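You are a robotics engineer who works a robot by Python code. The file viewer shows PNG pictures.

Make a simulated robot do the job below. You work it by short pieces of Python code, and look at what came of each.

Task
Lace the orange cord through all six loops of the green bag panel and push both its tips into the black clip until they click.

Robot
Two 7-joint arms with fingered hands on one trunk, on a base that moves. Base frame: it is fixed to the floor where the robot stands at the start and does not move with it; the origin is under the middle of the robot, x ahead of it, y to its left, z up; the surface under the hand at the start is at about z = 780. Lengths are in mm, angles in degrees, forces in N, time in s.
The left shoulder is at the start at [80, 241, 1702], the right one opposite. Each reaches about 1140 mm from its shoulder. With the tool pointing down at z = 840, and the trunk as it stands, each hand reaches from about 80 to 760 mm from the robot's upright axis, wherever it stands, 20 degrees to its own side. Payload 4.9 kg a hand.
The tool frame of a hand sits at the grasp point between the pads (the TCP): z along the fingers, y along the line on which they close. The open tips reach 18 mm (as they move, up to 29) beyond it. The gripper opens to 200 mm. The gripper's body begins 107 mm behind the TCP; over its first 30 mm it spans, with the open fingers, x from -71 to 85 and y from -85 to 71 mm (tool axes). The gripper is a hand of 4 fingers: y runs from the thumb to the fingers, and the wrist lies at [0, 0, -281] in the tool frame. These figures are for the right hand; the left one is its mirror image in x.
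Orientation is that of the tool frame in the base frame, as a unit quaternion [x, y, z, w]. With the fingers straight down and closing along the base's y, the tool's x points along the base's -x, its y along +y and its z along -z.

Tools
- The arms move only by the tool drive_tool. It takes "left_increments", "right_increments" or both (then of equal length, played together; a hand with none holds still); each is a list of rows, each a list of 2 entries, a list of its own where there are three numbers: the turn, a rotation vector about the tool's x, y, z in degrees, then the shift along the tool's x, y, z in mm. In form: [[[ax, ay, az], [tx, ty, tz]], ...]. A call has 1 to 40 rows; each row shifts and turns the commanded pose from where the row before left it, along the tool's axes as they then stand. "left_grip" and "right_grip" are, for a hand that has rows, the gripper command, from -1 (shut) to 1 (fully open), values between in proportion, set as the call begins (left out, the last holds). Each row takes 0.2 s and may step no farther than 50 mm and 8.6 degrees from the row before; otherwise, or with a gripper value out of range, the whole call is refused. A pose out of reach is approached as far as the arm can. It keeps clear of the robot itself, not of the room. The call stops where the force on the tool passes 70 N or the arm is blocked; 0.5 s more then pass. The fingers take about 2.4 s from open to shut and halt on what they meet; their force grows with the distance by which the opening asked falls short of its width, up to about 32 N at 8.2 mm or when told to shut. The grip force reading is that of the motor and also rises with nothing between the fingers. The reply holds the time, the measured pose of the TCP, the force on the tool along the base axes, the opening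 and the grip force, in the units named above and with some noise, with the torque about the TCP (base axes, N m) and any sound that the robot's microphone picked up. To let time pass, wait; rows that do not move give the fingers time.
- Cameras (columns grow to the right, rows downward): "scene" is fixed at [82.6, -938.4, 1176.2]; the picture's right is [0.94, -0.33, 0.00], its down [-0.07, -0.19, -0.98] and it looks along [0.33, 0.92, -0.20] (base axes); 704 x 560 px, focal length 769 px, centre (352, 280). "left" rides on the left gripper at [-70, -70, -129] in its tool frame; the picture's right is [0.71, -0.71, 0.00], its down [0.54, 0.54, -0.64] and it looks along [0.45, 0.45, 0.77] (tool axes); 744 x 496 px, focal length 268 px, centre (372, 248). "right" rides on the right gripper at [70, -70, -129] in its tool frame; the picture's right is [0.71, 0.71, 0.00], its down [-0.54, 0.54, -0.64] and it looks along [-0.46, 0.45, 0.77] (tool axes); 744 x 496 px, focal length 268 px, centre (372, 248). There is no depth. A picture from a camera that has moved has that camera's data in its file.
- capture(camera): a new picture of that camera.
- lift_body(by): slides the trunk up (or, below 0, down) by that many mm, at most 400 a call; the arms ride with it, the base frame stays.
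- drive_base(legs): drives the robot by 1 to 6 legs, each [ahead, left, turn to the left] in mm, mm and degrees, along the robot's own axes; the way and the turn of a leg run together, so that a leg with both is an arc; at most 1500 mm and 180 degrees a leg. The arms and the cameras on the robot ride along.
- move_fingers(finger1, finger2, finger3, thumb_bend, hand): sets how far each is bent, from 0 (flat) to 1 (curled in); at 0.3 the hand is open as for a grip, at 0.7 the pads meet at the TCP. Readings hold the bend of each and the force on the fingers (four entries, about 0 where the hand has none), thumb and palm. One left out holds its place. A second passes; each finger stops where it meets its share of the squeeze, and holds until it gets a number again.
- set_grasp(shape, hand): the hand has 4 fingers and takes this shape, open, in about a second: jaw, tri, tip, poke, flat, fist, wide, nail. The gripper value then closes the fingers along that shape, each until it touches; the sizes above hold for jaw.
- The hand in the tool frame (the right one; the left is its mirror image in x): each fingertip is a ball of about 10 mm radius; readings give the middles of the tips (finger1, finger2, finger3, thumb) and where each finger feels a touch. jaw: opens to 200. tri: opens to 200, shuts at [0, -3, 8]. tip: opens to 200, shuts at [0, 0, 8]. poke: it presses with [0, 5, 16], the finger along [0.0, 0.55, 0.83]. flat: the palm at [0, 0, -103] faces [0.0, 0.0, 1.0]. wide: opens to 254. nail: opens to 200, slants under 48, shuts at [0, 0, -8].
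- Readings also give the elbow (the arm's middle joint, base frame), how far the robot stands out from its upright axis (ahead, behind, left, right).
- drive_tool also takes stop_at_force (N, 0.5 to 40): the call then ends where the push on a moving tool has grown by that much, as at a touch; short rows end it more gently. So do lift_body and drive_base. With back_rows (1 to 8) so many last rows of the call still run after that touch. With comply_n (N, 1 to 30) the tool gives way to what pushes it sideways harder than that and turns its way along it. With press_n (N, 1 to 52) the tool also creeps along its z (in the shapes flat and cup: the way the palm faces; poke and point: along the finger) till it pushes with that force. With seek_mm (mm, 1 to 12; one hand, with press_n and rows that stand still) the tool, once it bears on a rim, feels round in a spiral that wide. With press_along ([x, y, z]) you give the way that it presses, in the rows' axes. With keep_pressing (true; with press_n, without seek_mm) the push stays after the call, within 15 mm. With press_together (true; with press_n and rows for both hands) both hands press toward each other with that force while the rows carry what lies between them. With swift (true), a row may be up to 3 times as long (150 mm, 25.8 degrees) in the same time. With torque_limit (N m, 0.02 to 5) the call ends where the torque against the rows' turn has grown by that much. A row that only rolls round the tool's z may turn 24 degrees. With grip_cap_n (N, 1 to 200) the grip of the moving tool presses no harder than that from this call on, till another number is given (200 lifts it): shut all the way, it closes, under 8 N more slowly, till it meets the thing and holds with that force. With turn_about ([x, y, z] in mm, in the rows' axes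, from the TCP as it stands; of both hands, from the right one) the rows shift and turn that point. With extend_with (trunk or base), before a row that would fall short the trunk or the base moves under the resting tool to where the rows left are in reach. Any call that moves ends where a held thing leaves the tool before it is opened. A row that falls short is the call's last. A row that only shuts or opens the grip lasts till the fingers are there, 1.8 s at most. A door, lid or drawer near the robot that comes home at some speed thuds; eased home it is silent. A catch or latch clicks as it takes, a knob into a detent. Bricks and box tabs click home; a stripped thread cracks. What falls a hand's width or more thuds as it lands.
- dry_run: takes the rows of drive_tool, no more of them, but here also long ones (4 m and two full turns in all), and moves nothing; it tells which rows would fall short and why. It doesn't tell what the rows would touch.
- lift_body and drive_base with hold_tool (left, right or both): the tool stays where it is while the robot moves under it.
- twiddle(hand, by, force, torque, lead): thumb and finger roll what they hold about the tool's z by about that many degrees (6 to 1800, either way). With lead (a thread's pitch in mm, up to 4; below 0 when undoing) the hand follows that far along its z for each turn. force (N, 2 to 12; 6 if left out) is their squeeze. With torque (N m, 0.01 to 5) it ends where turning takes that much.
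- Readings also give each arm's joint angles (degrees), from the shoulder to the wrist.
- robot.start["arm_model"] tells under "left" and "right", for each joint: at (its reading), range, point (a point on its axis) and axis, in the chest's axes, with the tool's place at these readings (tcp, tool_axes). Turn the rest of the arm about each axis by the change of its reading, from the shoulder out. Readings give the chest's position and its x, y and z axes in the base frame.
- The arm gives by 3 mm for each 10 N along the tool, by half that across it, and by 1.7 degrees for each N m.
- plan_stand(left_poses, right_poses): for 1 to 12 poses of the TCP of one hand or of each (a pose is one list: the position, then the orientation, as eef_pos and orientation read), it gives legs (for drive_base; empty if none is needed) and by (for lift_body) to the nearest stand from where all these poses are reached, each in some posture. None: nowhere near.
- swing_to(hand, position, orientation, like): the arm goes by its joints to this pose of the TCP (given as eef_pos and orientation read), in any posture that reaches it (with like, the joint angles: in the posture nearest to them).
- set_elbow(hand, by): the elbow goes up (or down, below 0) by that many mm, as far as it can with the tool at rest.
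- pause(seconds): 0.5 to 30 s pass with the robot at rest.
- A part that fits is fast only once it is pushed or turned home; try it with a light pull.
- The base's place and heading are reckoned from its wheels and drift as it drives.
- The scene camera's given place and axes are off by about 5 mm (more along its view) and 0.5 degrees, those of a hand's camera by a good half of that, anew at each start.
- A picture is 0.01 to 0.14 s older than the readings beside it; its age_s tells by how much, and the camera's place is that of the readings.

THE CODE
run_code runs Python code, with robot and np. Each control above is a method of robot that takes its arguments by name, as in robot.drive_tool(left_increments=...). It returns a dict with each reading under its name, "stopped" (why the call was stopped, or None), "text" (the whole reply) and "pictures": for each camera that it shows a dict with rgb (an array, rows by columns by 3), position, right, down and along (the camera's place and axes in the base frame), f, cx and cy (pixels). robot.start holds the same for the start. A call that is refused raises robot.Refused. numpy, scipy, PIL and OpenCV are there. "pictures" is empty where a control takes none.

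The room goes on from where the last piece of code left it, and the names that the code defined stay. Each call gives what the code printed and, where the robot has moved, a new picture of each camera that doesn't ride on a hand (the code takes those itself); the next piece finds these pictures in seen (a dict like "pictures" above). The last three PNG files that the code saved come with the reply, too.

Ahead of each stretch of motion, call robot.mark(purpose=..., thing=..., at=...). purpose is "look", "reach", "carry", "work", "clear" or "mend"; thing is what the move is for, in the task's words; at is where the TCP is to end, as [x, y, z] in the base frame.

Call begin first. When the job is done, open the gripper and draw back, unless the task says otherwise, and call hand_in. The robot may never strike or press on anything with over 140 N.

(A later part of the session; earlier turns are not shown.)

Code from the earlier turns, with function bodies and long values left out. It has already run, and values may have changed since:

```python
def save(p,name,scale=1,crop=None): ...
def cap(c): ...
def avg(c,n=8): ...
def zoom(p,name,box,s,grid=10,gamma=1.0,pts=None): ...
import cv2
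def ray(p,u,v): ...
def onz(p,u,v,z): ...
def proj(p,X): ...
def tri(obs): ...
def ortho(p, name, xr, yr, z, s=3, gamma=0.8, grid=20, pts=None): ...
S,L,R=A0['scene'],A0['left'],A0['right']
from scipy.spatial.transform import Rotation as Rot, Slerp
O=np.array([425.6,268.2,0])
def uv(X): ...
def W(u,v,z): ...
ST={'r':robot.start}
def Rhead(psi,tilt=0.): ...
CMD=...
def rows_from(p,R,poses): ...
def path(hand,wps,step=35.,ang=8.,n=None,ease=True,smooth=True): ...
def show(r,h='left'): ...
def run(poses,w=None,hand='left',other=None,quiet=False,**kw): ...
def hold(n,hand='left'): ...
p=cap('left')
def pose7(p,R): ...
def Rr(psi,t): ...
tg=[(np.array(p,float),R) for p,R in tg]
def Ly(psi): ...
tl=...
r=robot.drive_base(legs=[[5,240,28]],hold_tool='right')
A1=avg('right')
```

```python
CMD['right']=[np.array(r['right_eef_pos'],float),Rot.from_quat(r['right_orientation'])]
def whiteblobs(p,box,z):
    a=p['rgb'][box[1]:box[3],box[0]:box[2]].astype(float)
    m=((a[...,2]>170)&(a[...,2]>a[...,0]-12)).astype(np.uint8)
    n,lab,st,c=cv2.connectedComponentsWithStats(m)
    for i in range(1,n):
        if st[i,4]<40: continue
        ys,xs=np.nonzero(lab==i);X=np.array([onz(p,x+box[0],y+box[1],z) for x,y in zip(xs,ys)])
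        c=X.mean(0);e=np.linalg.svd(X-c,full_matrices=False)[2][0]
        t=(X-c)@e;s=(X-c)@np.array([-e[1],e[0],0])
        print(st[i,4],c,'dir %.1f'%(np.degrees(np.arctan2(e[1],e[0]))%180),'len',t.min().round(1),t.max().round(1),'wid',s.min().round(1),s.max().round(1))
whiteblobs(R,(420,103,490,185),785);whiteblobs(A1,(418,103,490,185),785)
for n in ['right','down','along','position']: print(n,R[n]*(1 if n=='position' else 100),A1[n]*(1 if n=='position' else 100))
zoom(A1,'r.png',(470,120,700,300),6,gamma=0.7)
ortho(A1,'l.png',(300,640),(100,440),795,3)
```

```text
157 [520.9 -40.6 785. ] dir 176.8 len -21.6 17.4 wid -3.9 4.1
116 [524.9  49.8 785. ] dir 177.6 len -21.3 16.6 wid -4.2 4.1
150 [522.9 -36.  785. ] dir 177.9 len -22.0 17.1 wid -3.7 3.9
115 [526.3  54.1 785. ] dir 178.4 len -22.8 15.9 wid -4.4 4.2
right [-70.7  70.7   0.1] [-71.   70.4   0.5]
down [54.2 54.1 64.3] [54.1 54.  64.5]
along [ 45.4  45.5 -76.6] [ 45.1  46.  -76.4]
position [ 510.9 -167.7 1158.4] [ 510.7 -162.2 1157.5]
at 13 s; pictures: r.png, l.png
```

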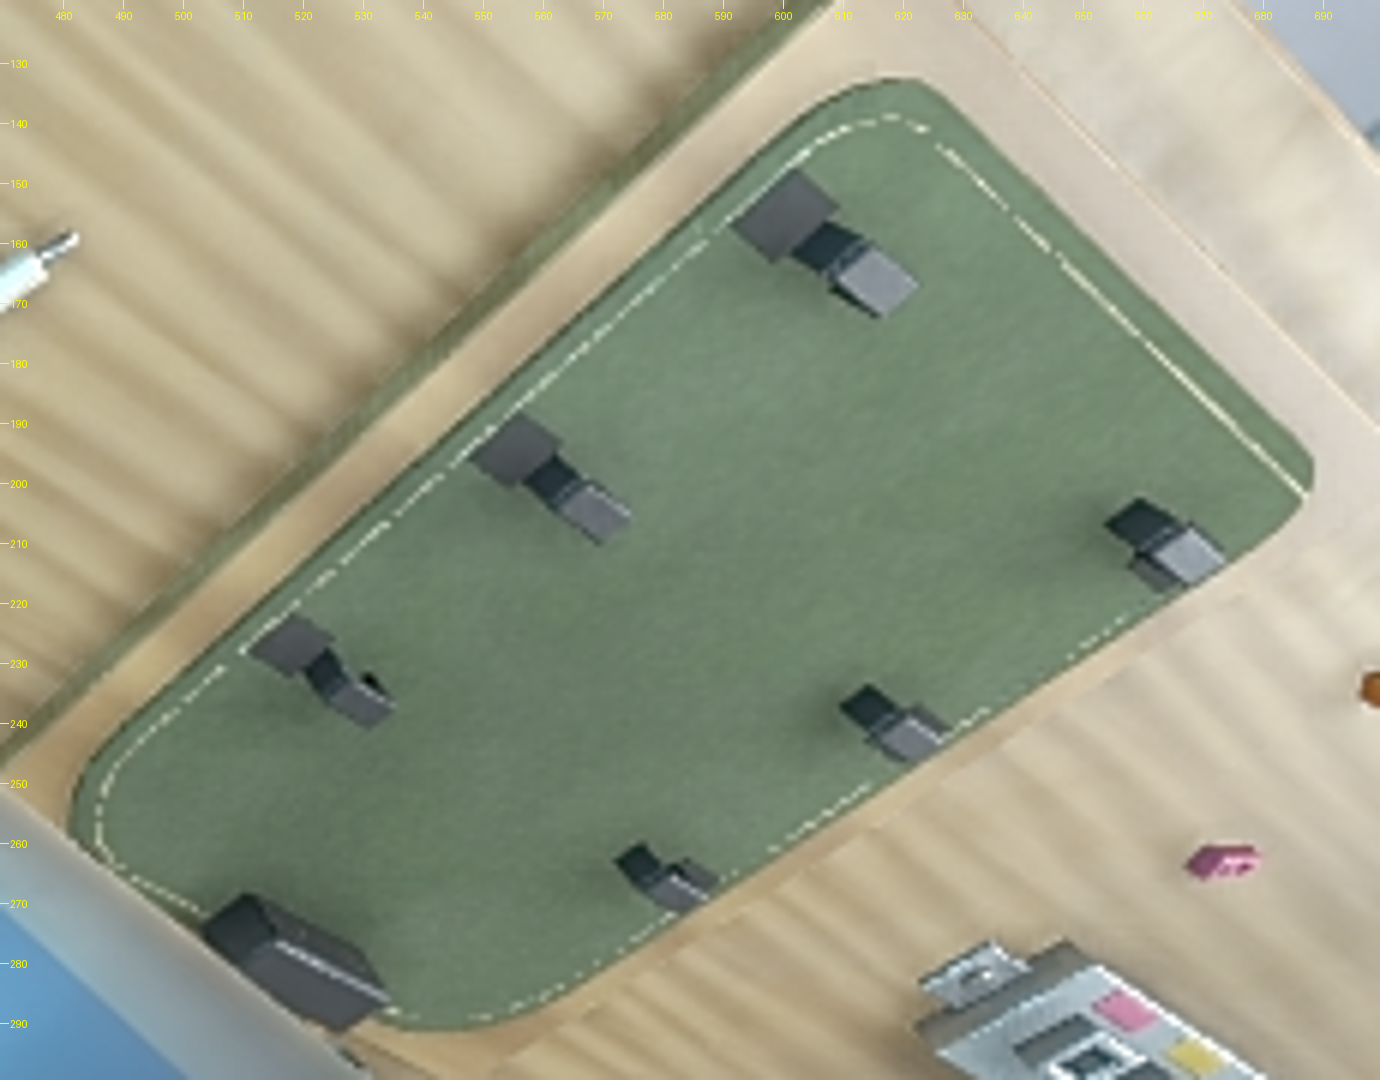

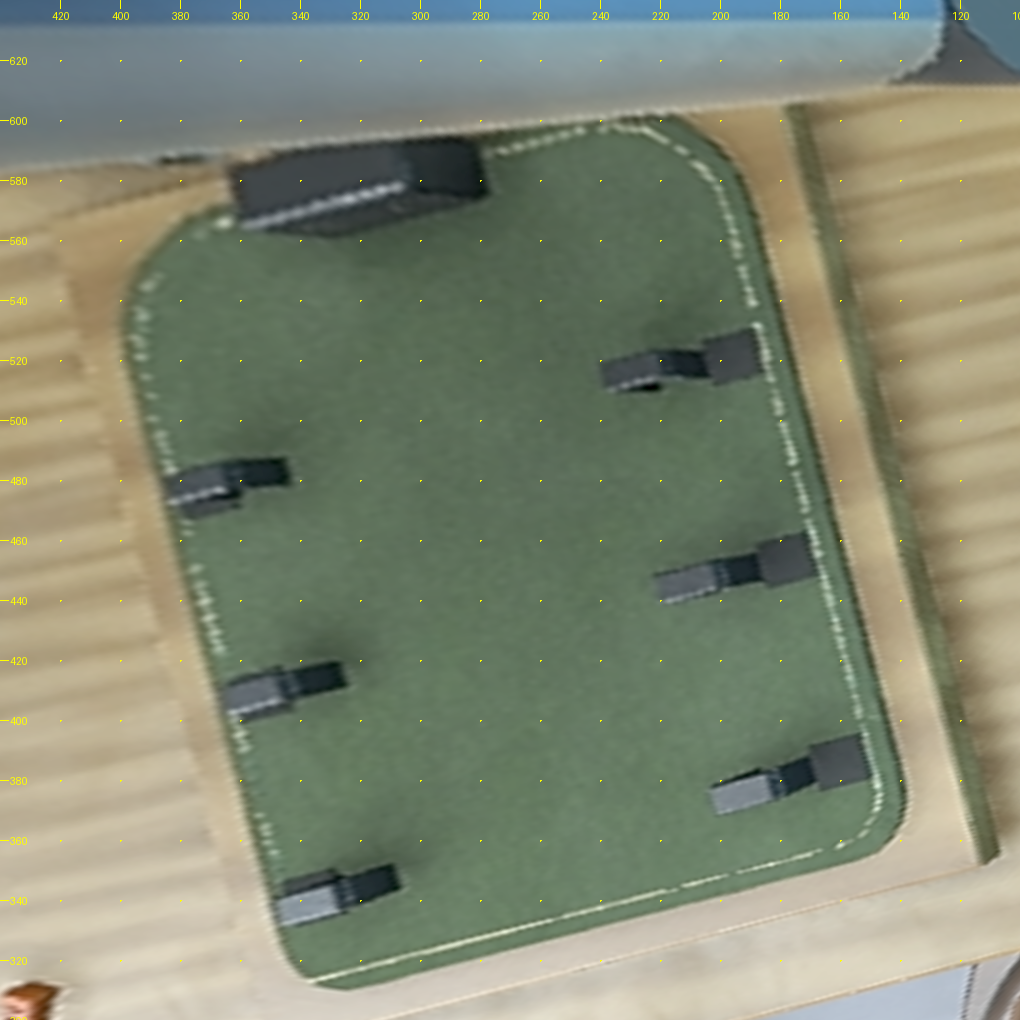

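```python
O=O+np.array([2.0,2.0,0]); th=np.radians(14.2);U=np.array([np.cos(th),np.sin(th),0]);V=np.array([-np.sin(th),np.cos(th),0])
def B(p,psi,t):
    R=Rr(psi,t); return (np.array(p,float)-R.apply([0,0,8.]),R)
def ball(r=None):
    r=r or ST['r']; return np.array(r['right_eef_pos'])+Rot.from_quat(r['right_orientation']).apply([0,0,8.])
def go(wps,step=35.,ang=8.,n=None,**kw):
    ps=path('right',wps,step,ang,n); r=run(ps,hand='right',**kw); print('  ball',ball(),'uv',uv(ball()),'bend',r['right_bend']); return r
robot.mark(purpose='reach',thing='first tip of the orange cord',at=[538,54,798])
r=go([B([541,42,880],179,9),B([538,54,825],179,10)])
A2=avg('right');save(A2,'r.png',2);zoom(A2,'l.png',(330,130,450,250),8)
```

```text
t 15.1 stopped None pos [536.9, 54.1, 833.8] uv [  52.9 -236.3  833.8] head 179.0 z [ 17.1  -0.2 -98.5]
  F [0.3, -0.4, -1.0] T [0.05, -0.04, 0.02] w 57.8 gf 0.1 ff [0.0, 0.0, 0.0, 0.0, 0.0, 0.0]
  tips [[-25.1, 0.2, -56.5], [0.3, 25.2, 8.5], [-139.8, -0.3, -10.4], [0.6, -23.4, 6.9]] q [17.5, -10.0, 9.5, 85.3, 1.4, -65.5, -88.0]
  | right joints allow a turn about the tool's z of: [270.0, -90.0]
  ball [538.3  54.1 825.9] uv [  54.3 -236.7  825.9] bend [1.0, 0.64, 0.03, 0.64]
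at 15 s; pictures: scene, r.png, l.png
```

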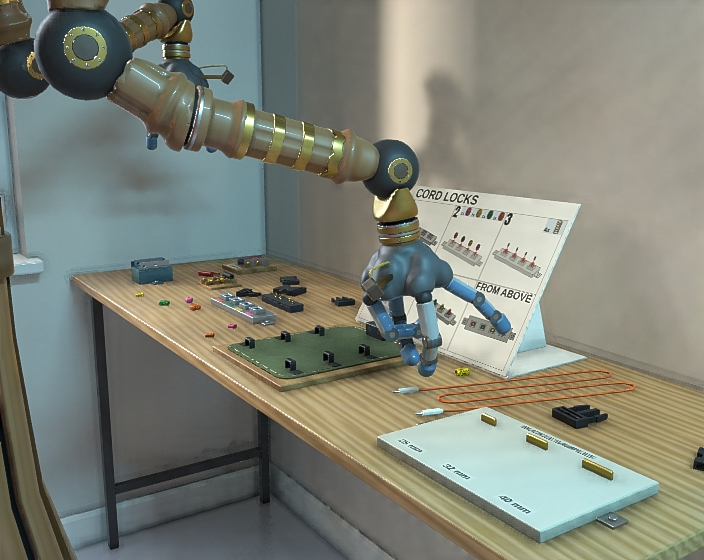

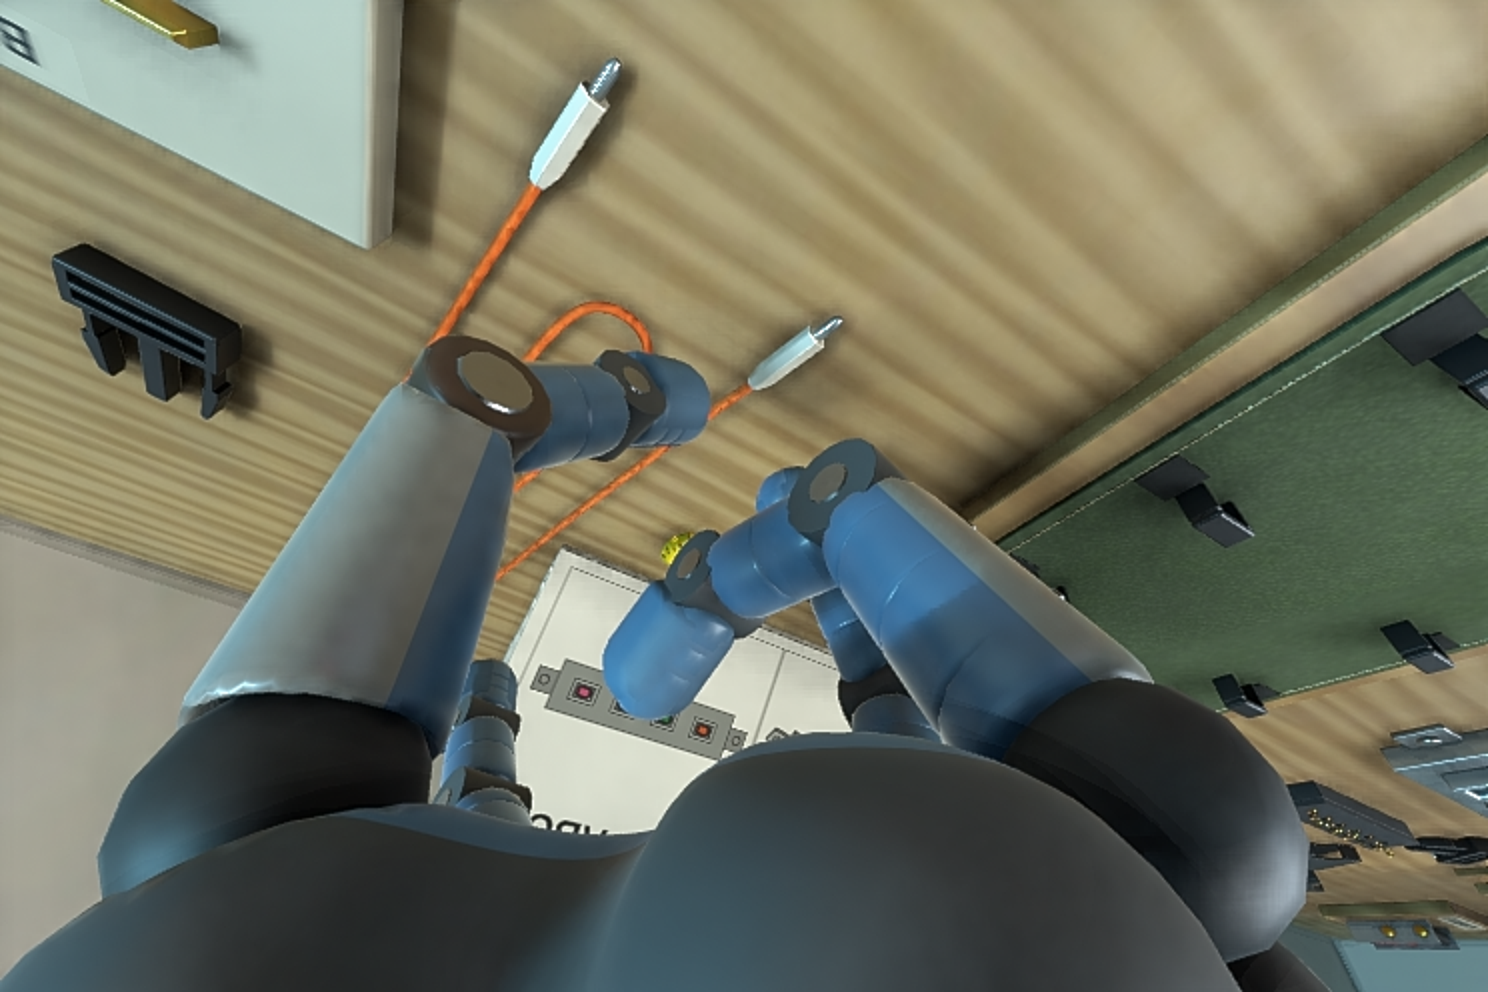

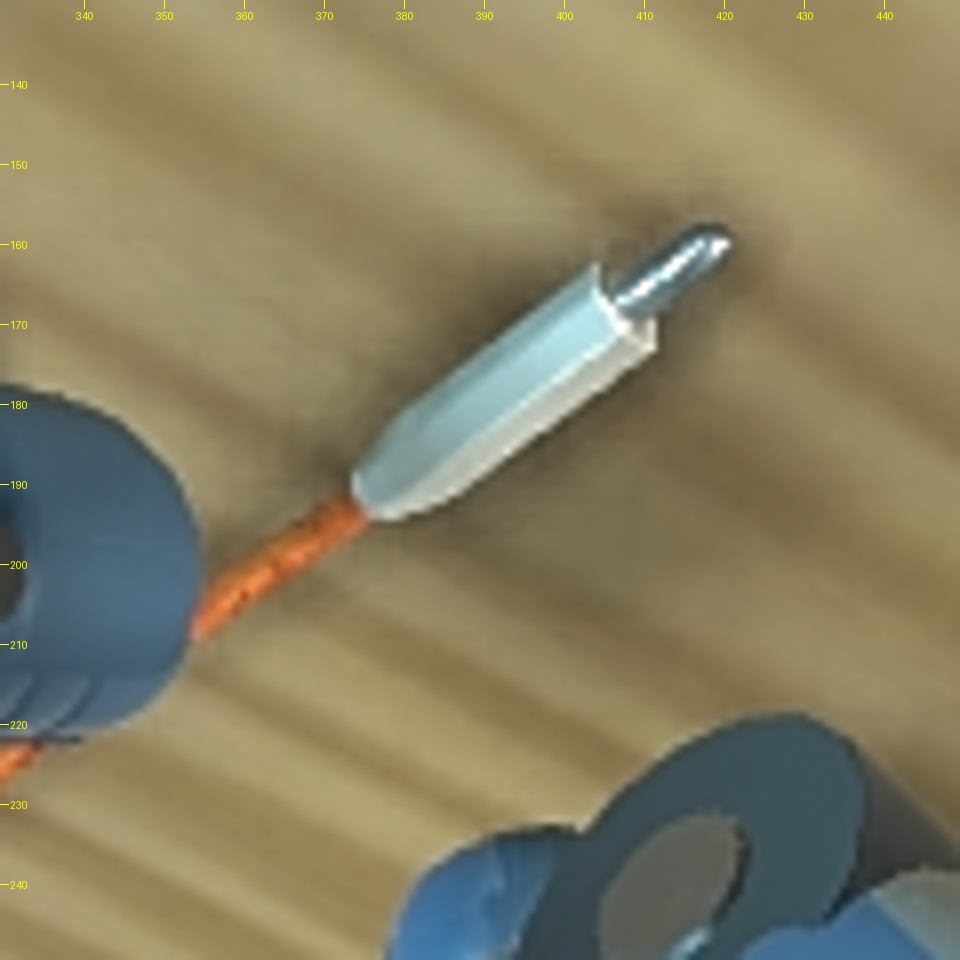

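```python
print('pin end',*tri([(A1,482.3,158.7),(A2,420.5,158.5)]))
print('rear',*tri([(A1,457.2,176.7),(A2,374.5,192.5)]))
for n,q,z in [('pin end',(420.5,158.5),784),('rear',(374.5,192.5),784),('front top near',(404.2,165.3),788),('front bot near',(404.2,162.3),780),('front top far',(411.5,173),788),('top near2',(406.5,168.3),788)]: print(n,onz(A2,*q,z))
ortho(A2,'l.png',(495,560),(30,80),784,14,grid=5)
zoom(A2,'r.png',(255,20,325,105),11)
ortho(A2,'s.png',(495,560),(-60,-10),784,14,grid=5)
```

```text
pin end [502.9  58.9 778.3] [np.float64(0.048558299178447825), np.float64(0.048558299178304266)]
rear [544.1  55.6 781.5] [np.float64(0.37012416860990616), np.float64(0.37012416860991987)]
pin end [501.   56.5 784. ]
rear [542.8  55.  784. ]
front top near [510.4  51.4 788. ]
front bot near [512.1  52.9 780. ]
front top far [510.5  58.9 788. ]
top near2 [510.7  54.1 788. ]
at 15 s; pictures: l.png, r.png, s.png
```

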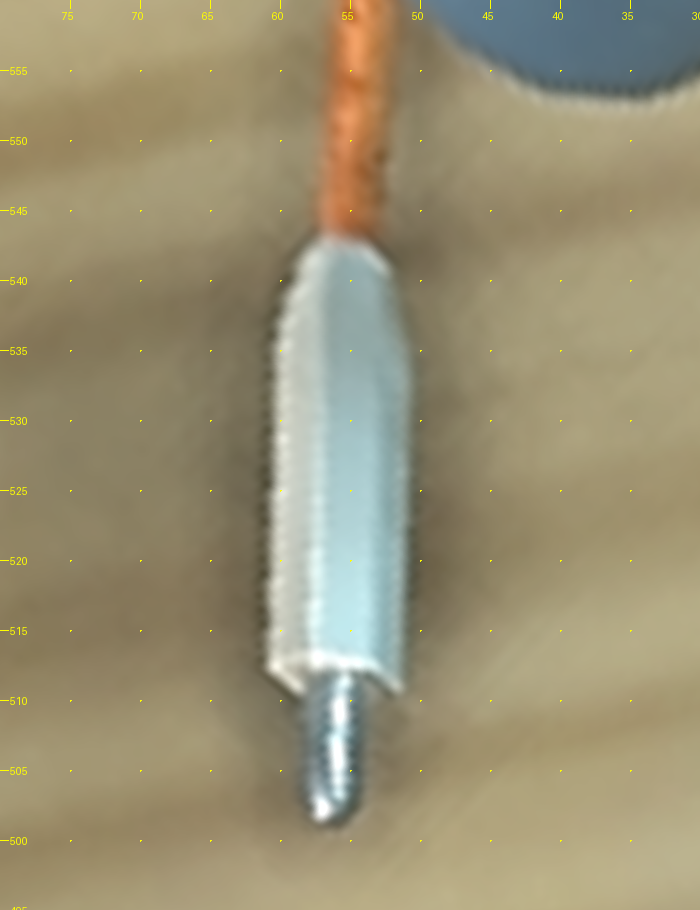

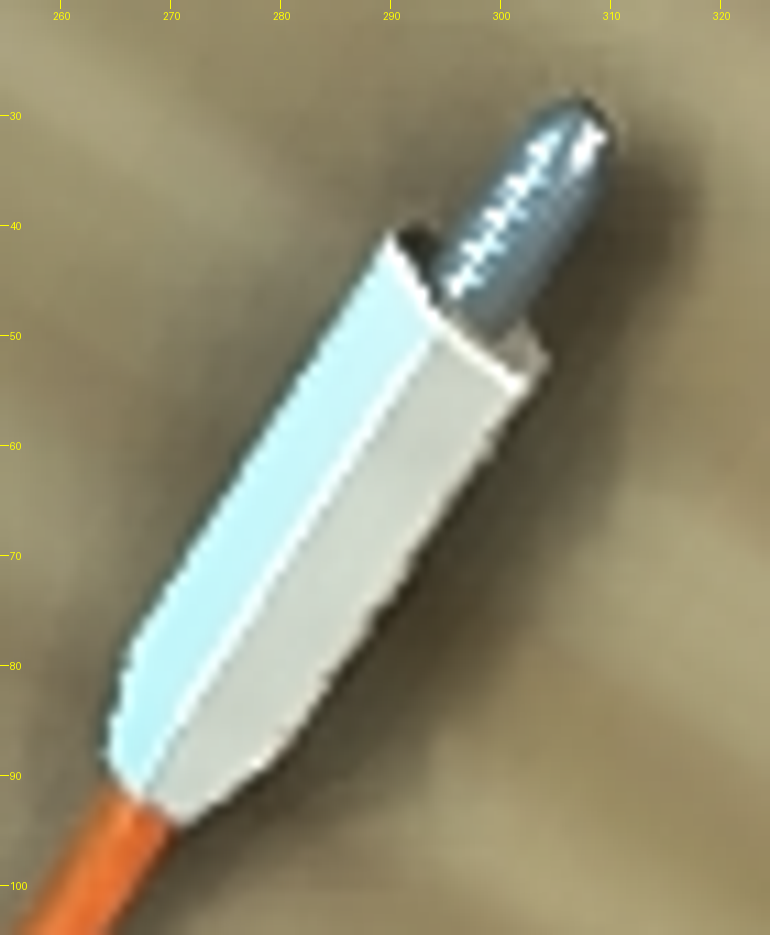

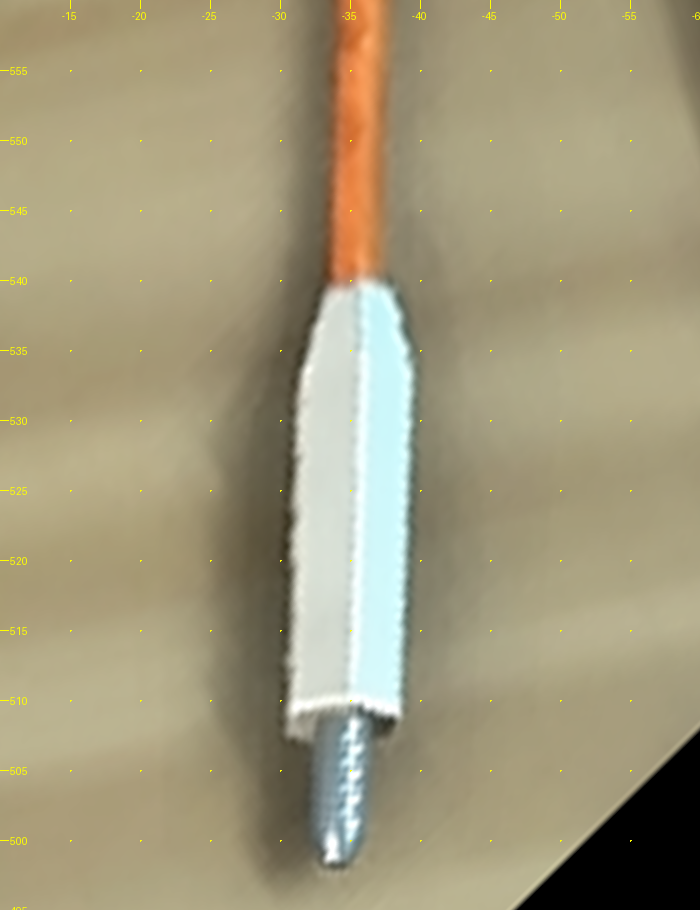

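```python
def touch(x,y,psi,t,z_fast,z_min,f=2.5,dz=0.8):
    ps=[]
    if z_fast is not None:
        go([B([x,y,z_fast],psi,t)],step=15,quiet=True)
    z=CMD['right'][0][2]+CMD['right'][1].apply([0,0,8.])[2]
    ps=[B([x,y,zz],psi,t) for zz in np.arange(z-dz,z_min-1e-6,-dz)]
    r=run(ps,hand='right',stop_at_force=f); print('  ball',ball(),'uv',uv(ball())); return r
r=touch(537.0,55.6,178.2,10,794,783)
A3=avg('right',4);zoom(A3,'l.png',(320,150,450,270),8)
```

```text
ball [535.8  56.  793.9] uv [  52.4 -234.2  793.9] bend [1.0, 0.64, 0.03, 0.64]
t 18.4 stopped stopped in row 5 (right hand): the force on the tool changed by as much as was asked; the commanded pose now lies on the row's line, as far along as the tool got pos [535.1, 56.9, 801.4] uv [  51.9 -233.2  801.4] head 178.3 z [ 17.7  -0.9 -98.4]
  F [0.1, -0.1, 0.3] T [0.01, 0.0, -0.01] w 57.8 gf 1.0 ff [0.0, 1.3, 0.0, 0.0, 0.0, 0.1]
  tips [[-25.1, 0.2, -56.5], [-0.2, 24.6, 8.9], [-139.8, -0.3, -10.4], [0.6, -23.4, 6.9]] q [17.4, -8.7, 9.4, 79.2, 0.8, -60.3, -86.7]
  | right_touch: [-, [6.9, 23.0, 20.0], -, -]
  | right joints allow a turn about the tool's z of: [260.0, -90.0]
  | stopped in row 5 (right hand): the force on the tool changed by as much as was asked; the commanded pose now lies on the row's line, as far along as the tool got
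  ball [536.5  56.8 793.5] uv [  53.2 -233.6  793.5]
at 18 s; pictures: scene, l.png
```

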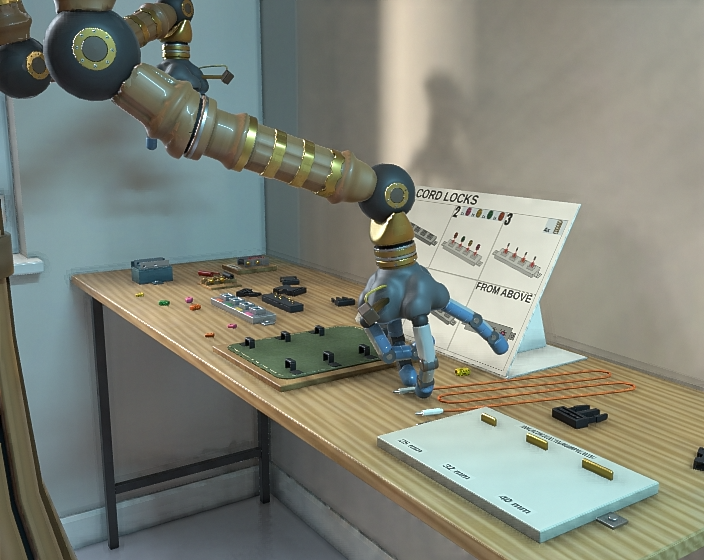

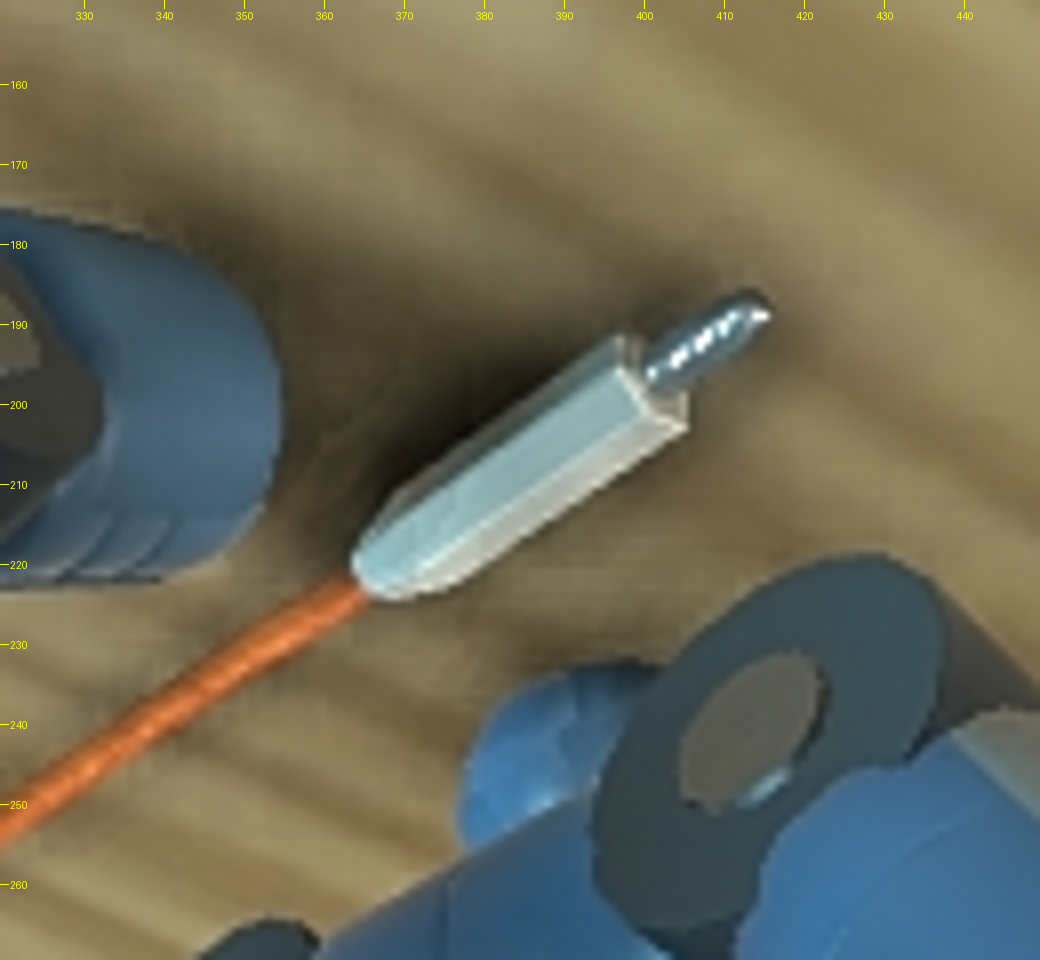

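```python
r=run(hold(1,'right'),hand='right',grip_cap_n=12,quiet=True)
def fing(b,quiet=False):
    r=robot.move_fingers(finger2=b,thumb_bend=b,hand='right');ST['r']=r
    if not quiet: show(r,'right');print('  ball',ball(),'uv',uv(ball()),'bend',r['right_bend'])
    return r
r=fing(0.72)
A4=avg('right',4);zoom(A4,'l.png',(320,150,450,270),8)
zoom(avg('scene',4),'s.png',(375,350,455,410),12)
```

```text
t 20.3 stopped None pos [535.2, 57.0, 801.1] uv [  52.  -233.1  801.1] head 178.2 z [ 17.7  -0.9 -98.4]
  F [0.0, 0.7, 0.3] T [0.04, 0.01, 0.03] w 50.0 gf 0.4 ff [0.0, 0.7, 0.1, 0.1, 0.0, 0.0]
  tips [[-25.1, 0.2, -56.5], [-0.4, 21.5, 8.4], [-139.8, -0.3, -10.4], [0.6, -1.7, 3.0]] q [17.4, -8.6, 9.4, 79.1, 0.8, -60.3, -86.6]
  | right_touch: [-, [5.8, 19.6, 19.4], -, -]
  ball [536.6  56.9 793.2] uv [  53.4 -233.5  793.2] bend [1.0, 0.66, 0.03, 0.74]
at 22 s; pictures: scene, l.png, s.png
```

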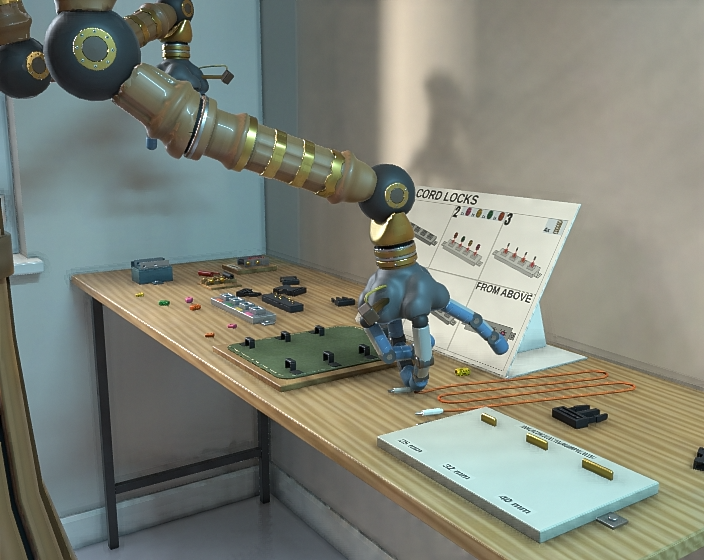

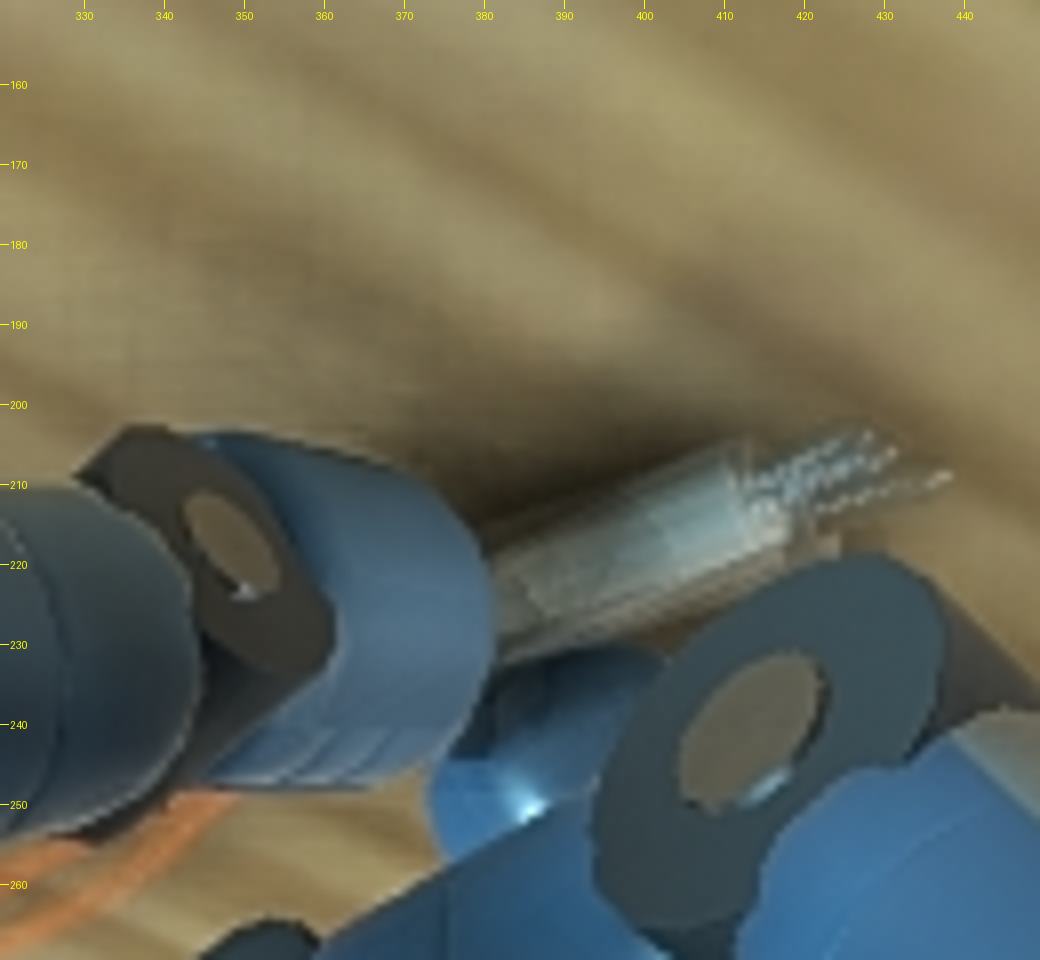

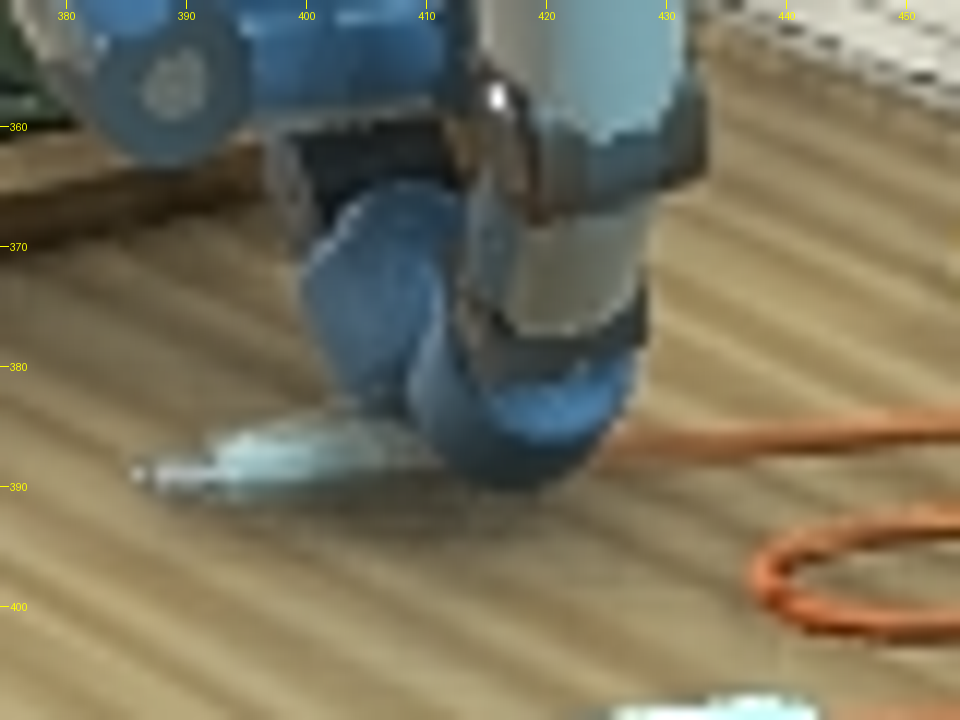

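```python
r=robot.pause(seconds=0.5);ST['r']=r;show(r,'right');print(r['right_bend'])
A4=avg('right',4);zoom(A4,'l.png',(300,150,480,300),7)
zoom(avg('scene',4),'s.png',(365,350,455,410),12)
```

```text
t 23.9 stopped None pos [535.2, 57.0, 801.1] uv [  52.  -233.1  801.1] head 178.2 z [ 17.7  -0.9 -98.4]
  F [0.6, 1.1, 1.2] T [0.0, 0.02, -0.03] w 49.5 gf 0.4 ff [0.0, 0.7, 0.0, 0.1, 0.0, 0.0]
  tips [[-25.1, 0.2, -56.5], [-0.4, 21.5, 8.4], [-139.8, -0.3, -10.4], [0.2, -1.5, 2.0]] q [17.4, -8.6, 9.4, 79.1, 0.8, -60.3, -86.6]
  | right_touch: [-, [5.7, 18.7, 20.0], -, -]
[1.0, 0.66, 0.03, 0.71]
at 24 s; pictures: scene, l.png, s.png
```

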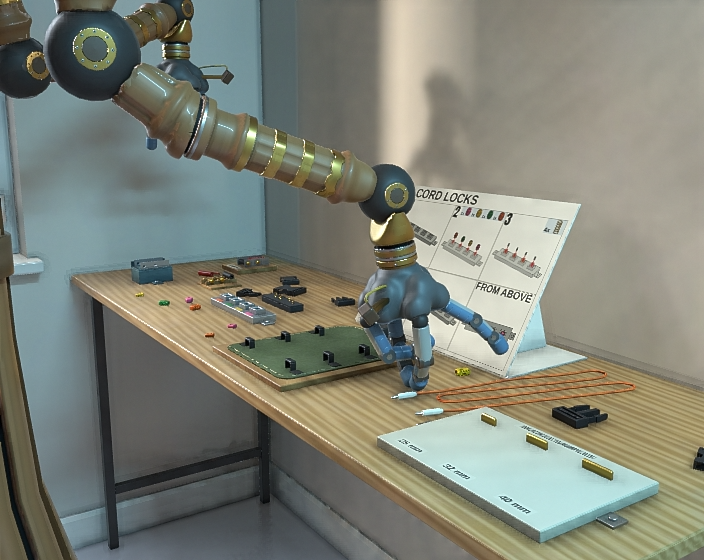

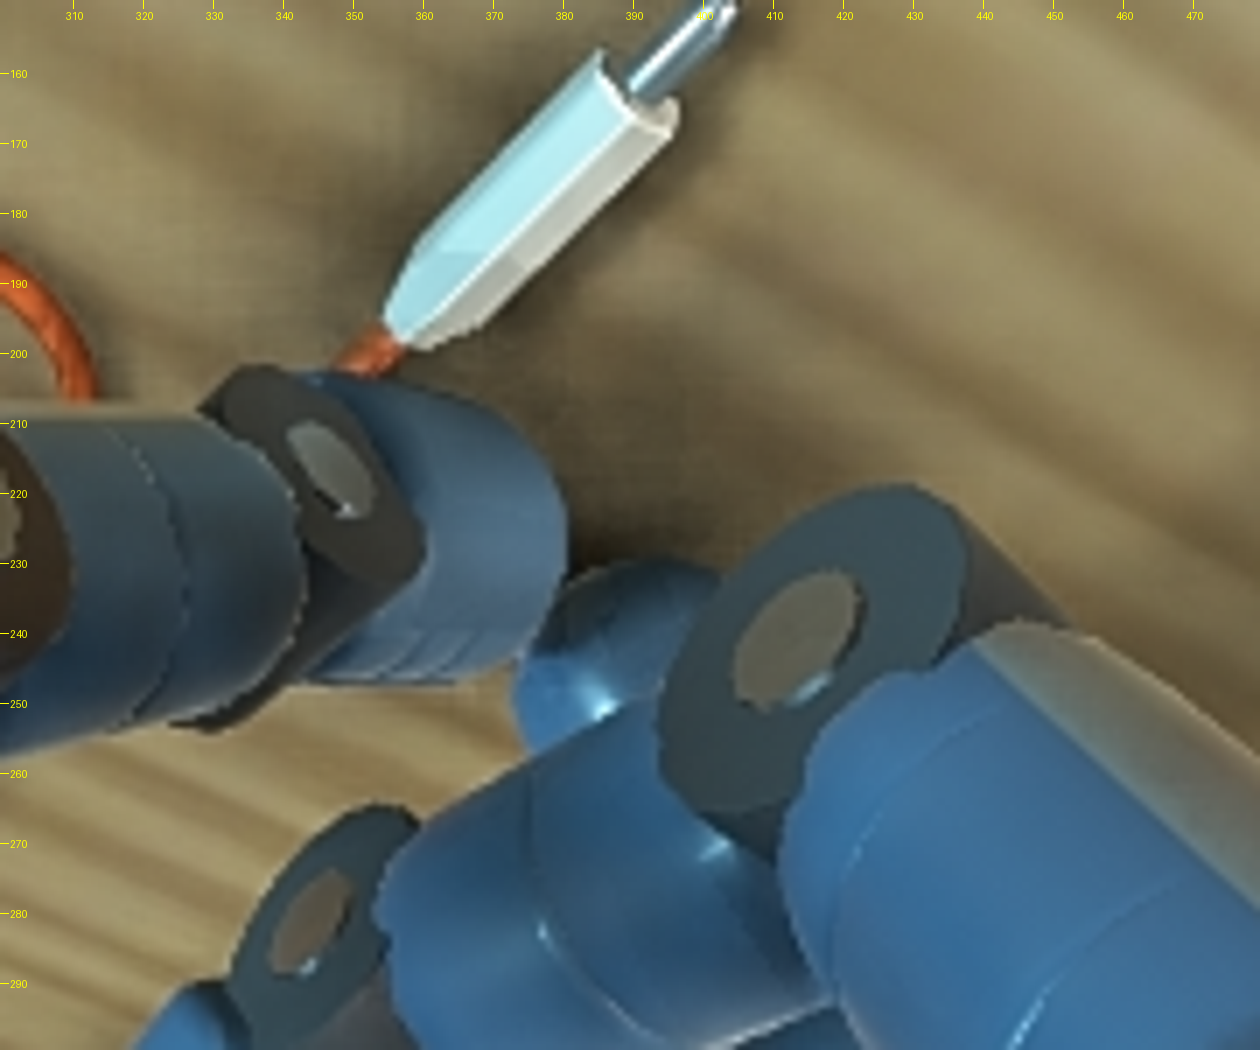

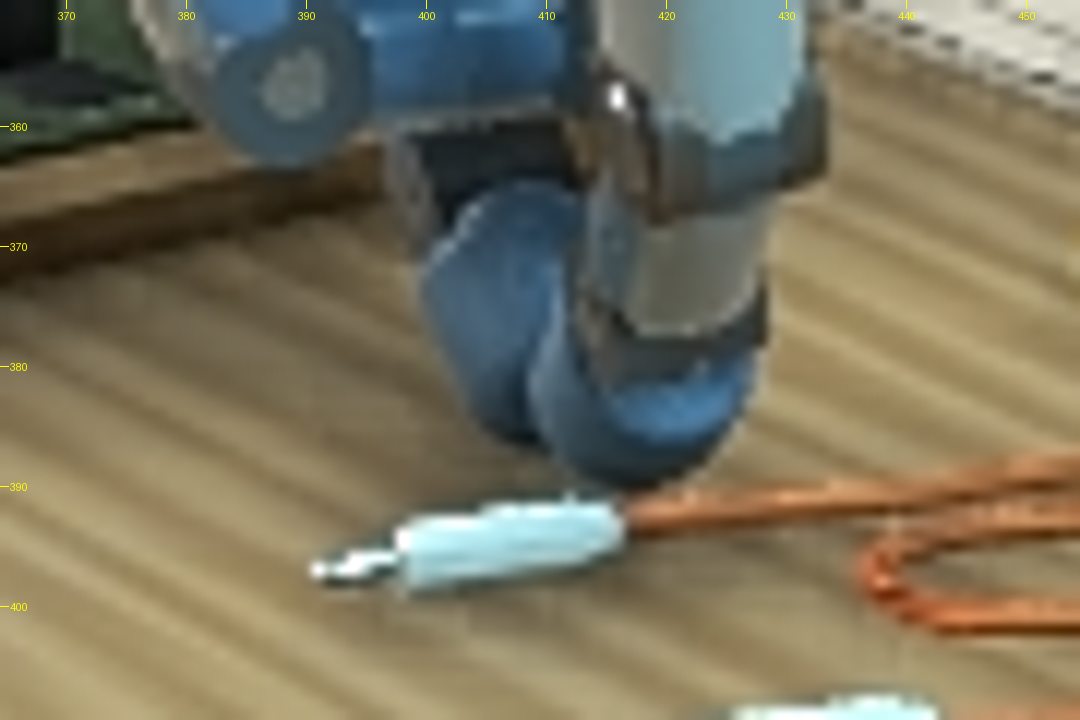

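```python
def aglet(p,pin,rear,z):
    a=onz(p,*pin,z);b=onz(p,*rear,z);d=a-b
    print('pin',a,'rear',b,'len %.1f head %.1f'%(np.linalg.norm(d),np.degrees(np.arctan2(d[1],d[0]))%360),'uv',uv(a),uv(b))
    return a,b
ortho(A4,'l.png',(480,560),(15,80),784,12,grid=5)
a,b=aglet(A4,(404,149),(355.7,197.5),784)
a3,b3=aglet(A3,(415.3,187),(364.5,223),784)
print('triangulated earlier pin/rear',tri([(A2,420.5,158.5),(A3,415.3,187)]),tri([(A2,374.5,192.5),(A3,364.5,223)]))
save(A4,'r.png',2)
```

```text
pin [489.   36.4 784. ] rear [531.   39.1 784. ] len 42.0 head 183.8 uv [   2.2 -241.8  784. ] [  43.5 -249.4  784. ]
pin [499.7  57.6 784. ] rear [542.5  56.6 784. ] len 42.8 head 178.6 uv [  17.7 -223.7  784. ] [  58.9 -235.3  784. ]
triangulated earlier pin/rear (array([501.8,  58.8, 780.3]), [np.float64(0.8426308731632806), np.float64(0.8426308731633787)]) (array([542. ,  55.4, 784.8]), [np.float64(0.785714783276731), np.float64(0.7857147832767876)])
at 24 s; pictures: l.png, r.png
```

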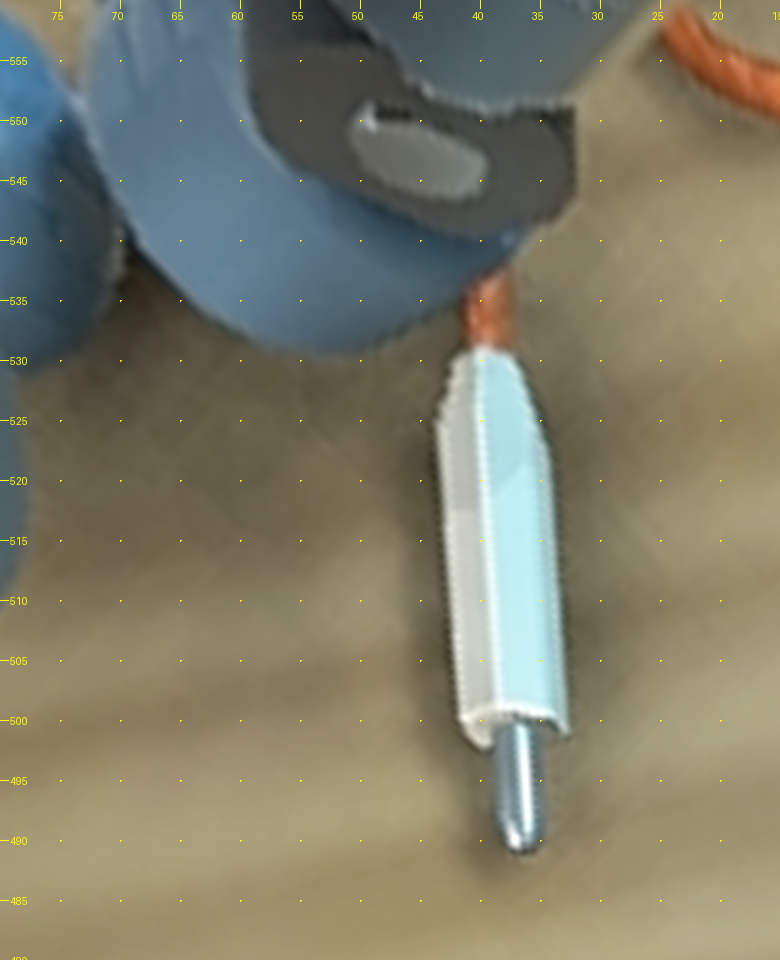

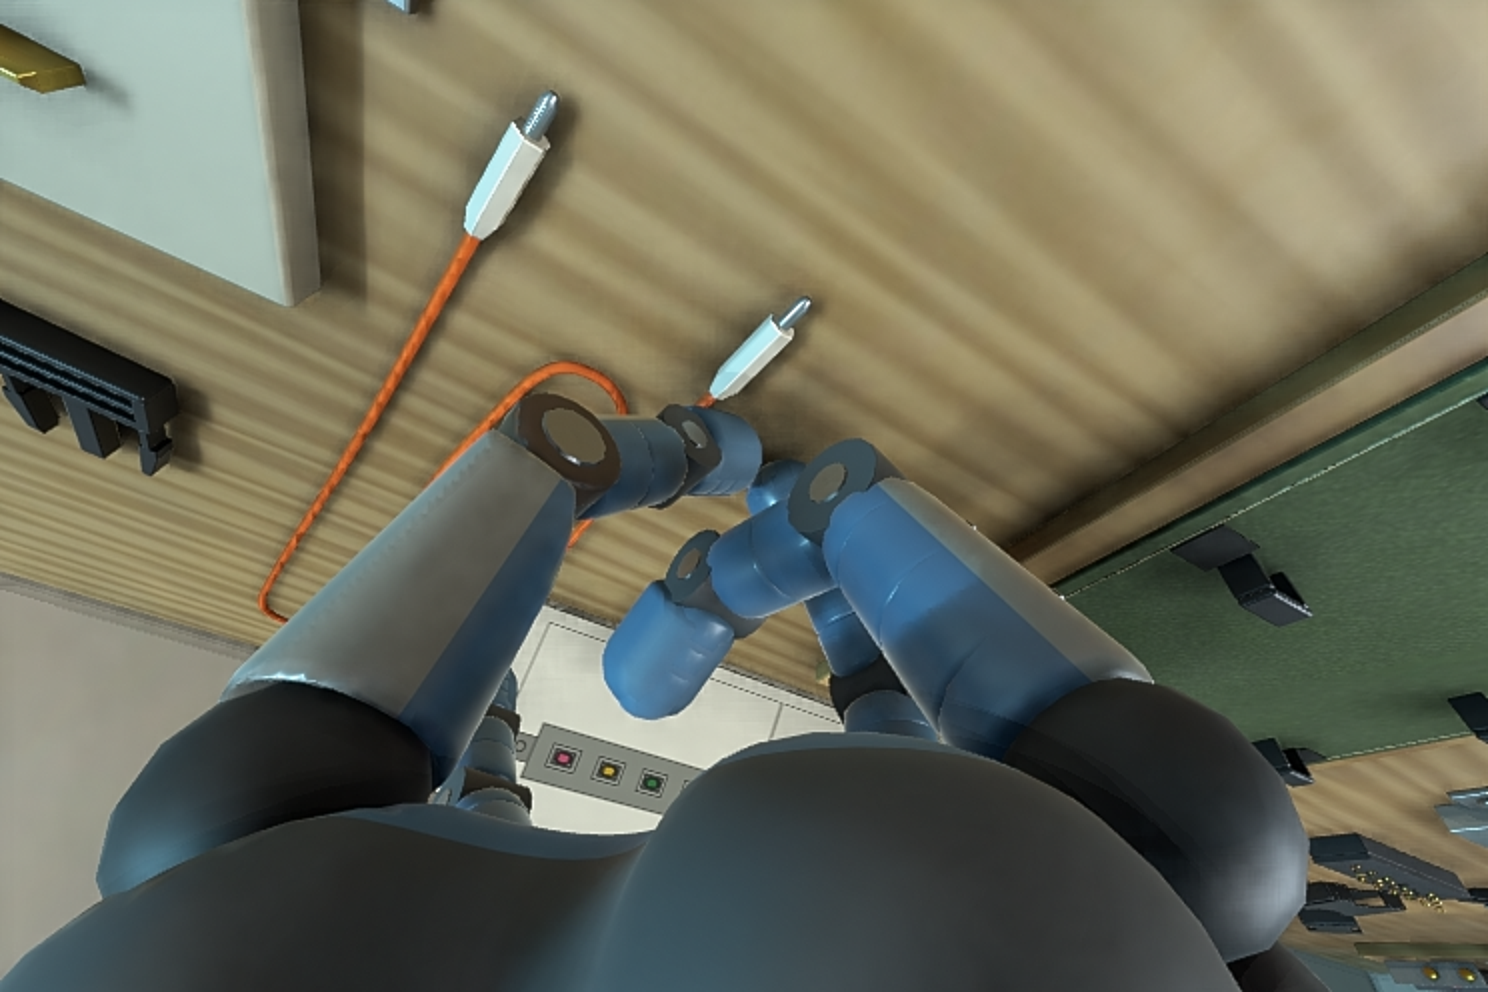

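```python
robot.mark(purpose='mend',thing='first tip of the orange cord',at=[524,38,800])
r=go([B([535,54,806],179,9)],step=10,quiet=True)
r=fing(0.66)
r=go([B([525,39.5,805],183.3,3.5),B([523.5,38.4,795],183.8,3)],step=10)
A5=avg('right',4);zoom(A5,'l.png',(320,150,450,270),8)
zoom(avg('scene',4),'s.png',(370,350,450,410),12)
```

```text
ball [534.6  54.  804.8] uv [  50.7 -235.8  804.8] bend [1.0, 0.66, 0.03, 0.71]
t 26.7 stopped None pos [533.4, 54.0, 812.6] uv [  49.5 -235.5  812.6] head 178.8 z [ 15.2   0.2 -98.8]
  F [-0.5, 0.1, -0.4] T [0.02, -0.01, 0.03] w 55.0 gf 0.0 ff [0.1, 0.1, 0.0, 0.0, 0.1, 0.0]
  tips [[-25.1, 0.2, -56.5], [0.2, 20.5, 7.3], [-139.8, -0.3, -10.4], [-0.6, -15.7, 6.4]] q [17.5, -8.5, 10.1, 81.1, 1.7, -63.9, -88.6]
  ball [534.6  54.  804.7] uv [  50.7 -235.8  804.7] bend [1.0, 0.66, 0.03, 0.67]
t 27.9 stopped None pos [523.3, 37.3, 802.0] uv [  35.6 -249.3  802. ] head -176.2 z [  5.2   0.6 -99.9]
  F [-0.6, -0.1, 0.5] T [-0.02, 0.01, -0.02] w 53.7 gf 0.0 ff [0.0, 0.0, 0.0, 0.0, 0.1, 0.0]
  tips [[-25.1, 0.2, -56.5], [0.2, 20.5, 7.3], [-139.8, -0.3, -10.4], [-0.6, -16.3, 5.0]] q [18.0, -5.8, 12.4, 77.3, 1.9, -68.6, -96.5]
  | right joints allow a turn about the tool's z of: [270.0, -70.0]
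  ball [523.7  37.3 794. ] uv [  36.1 -249.3  794. ] bend [1.0, 0.66, 0.03, 0.66]
at 28 s; pictures: scene, l.png, s.png
```

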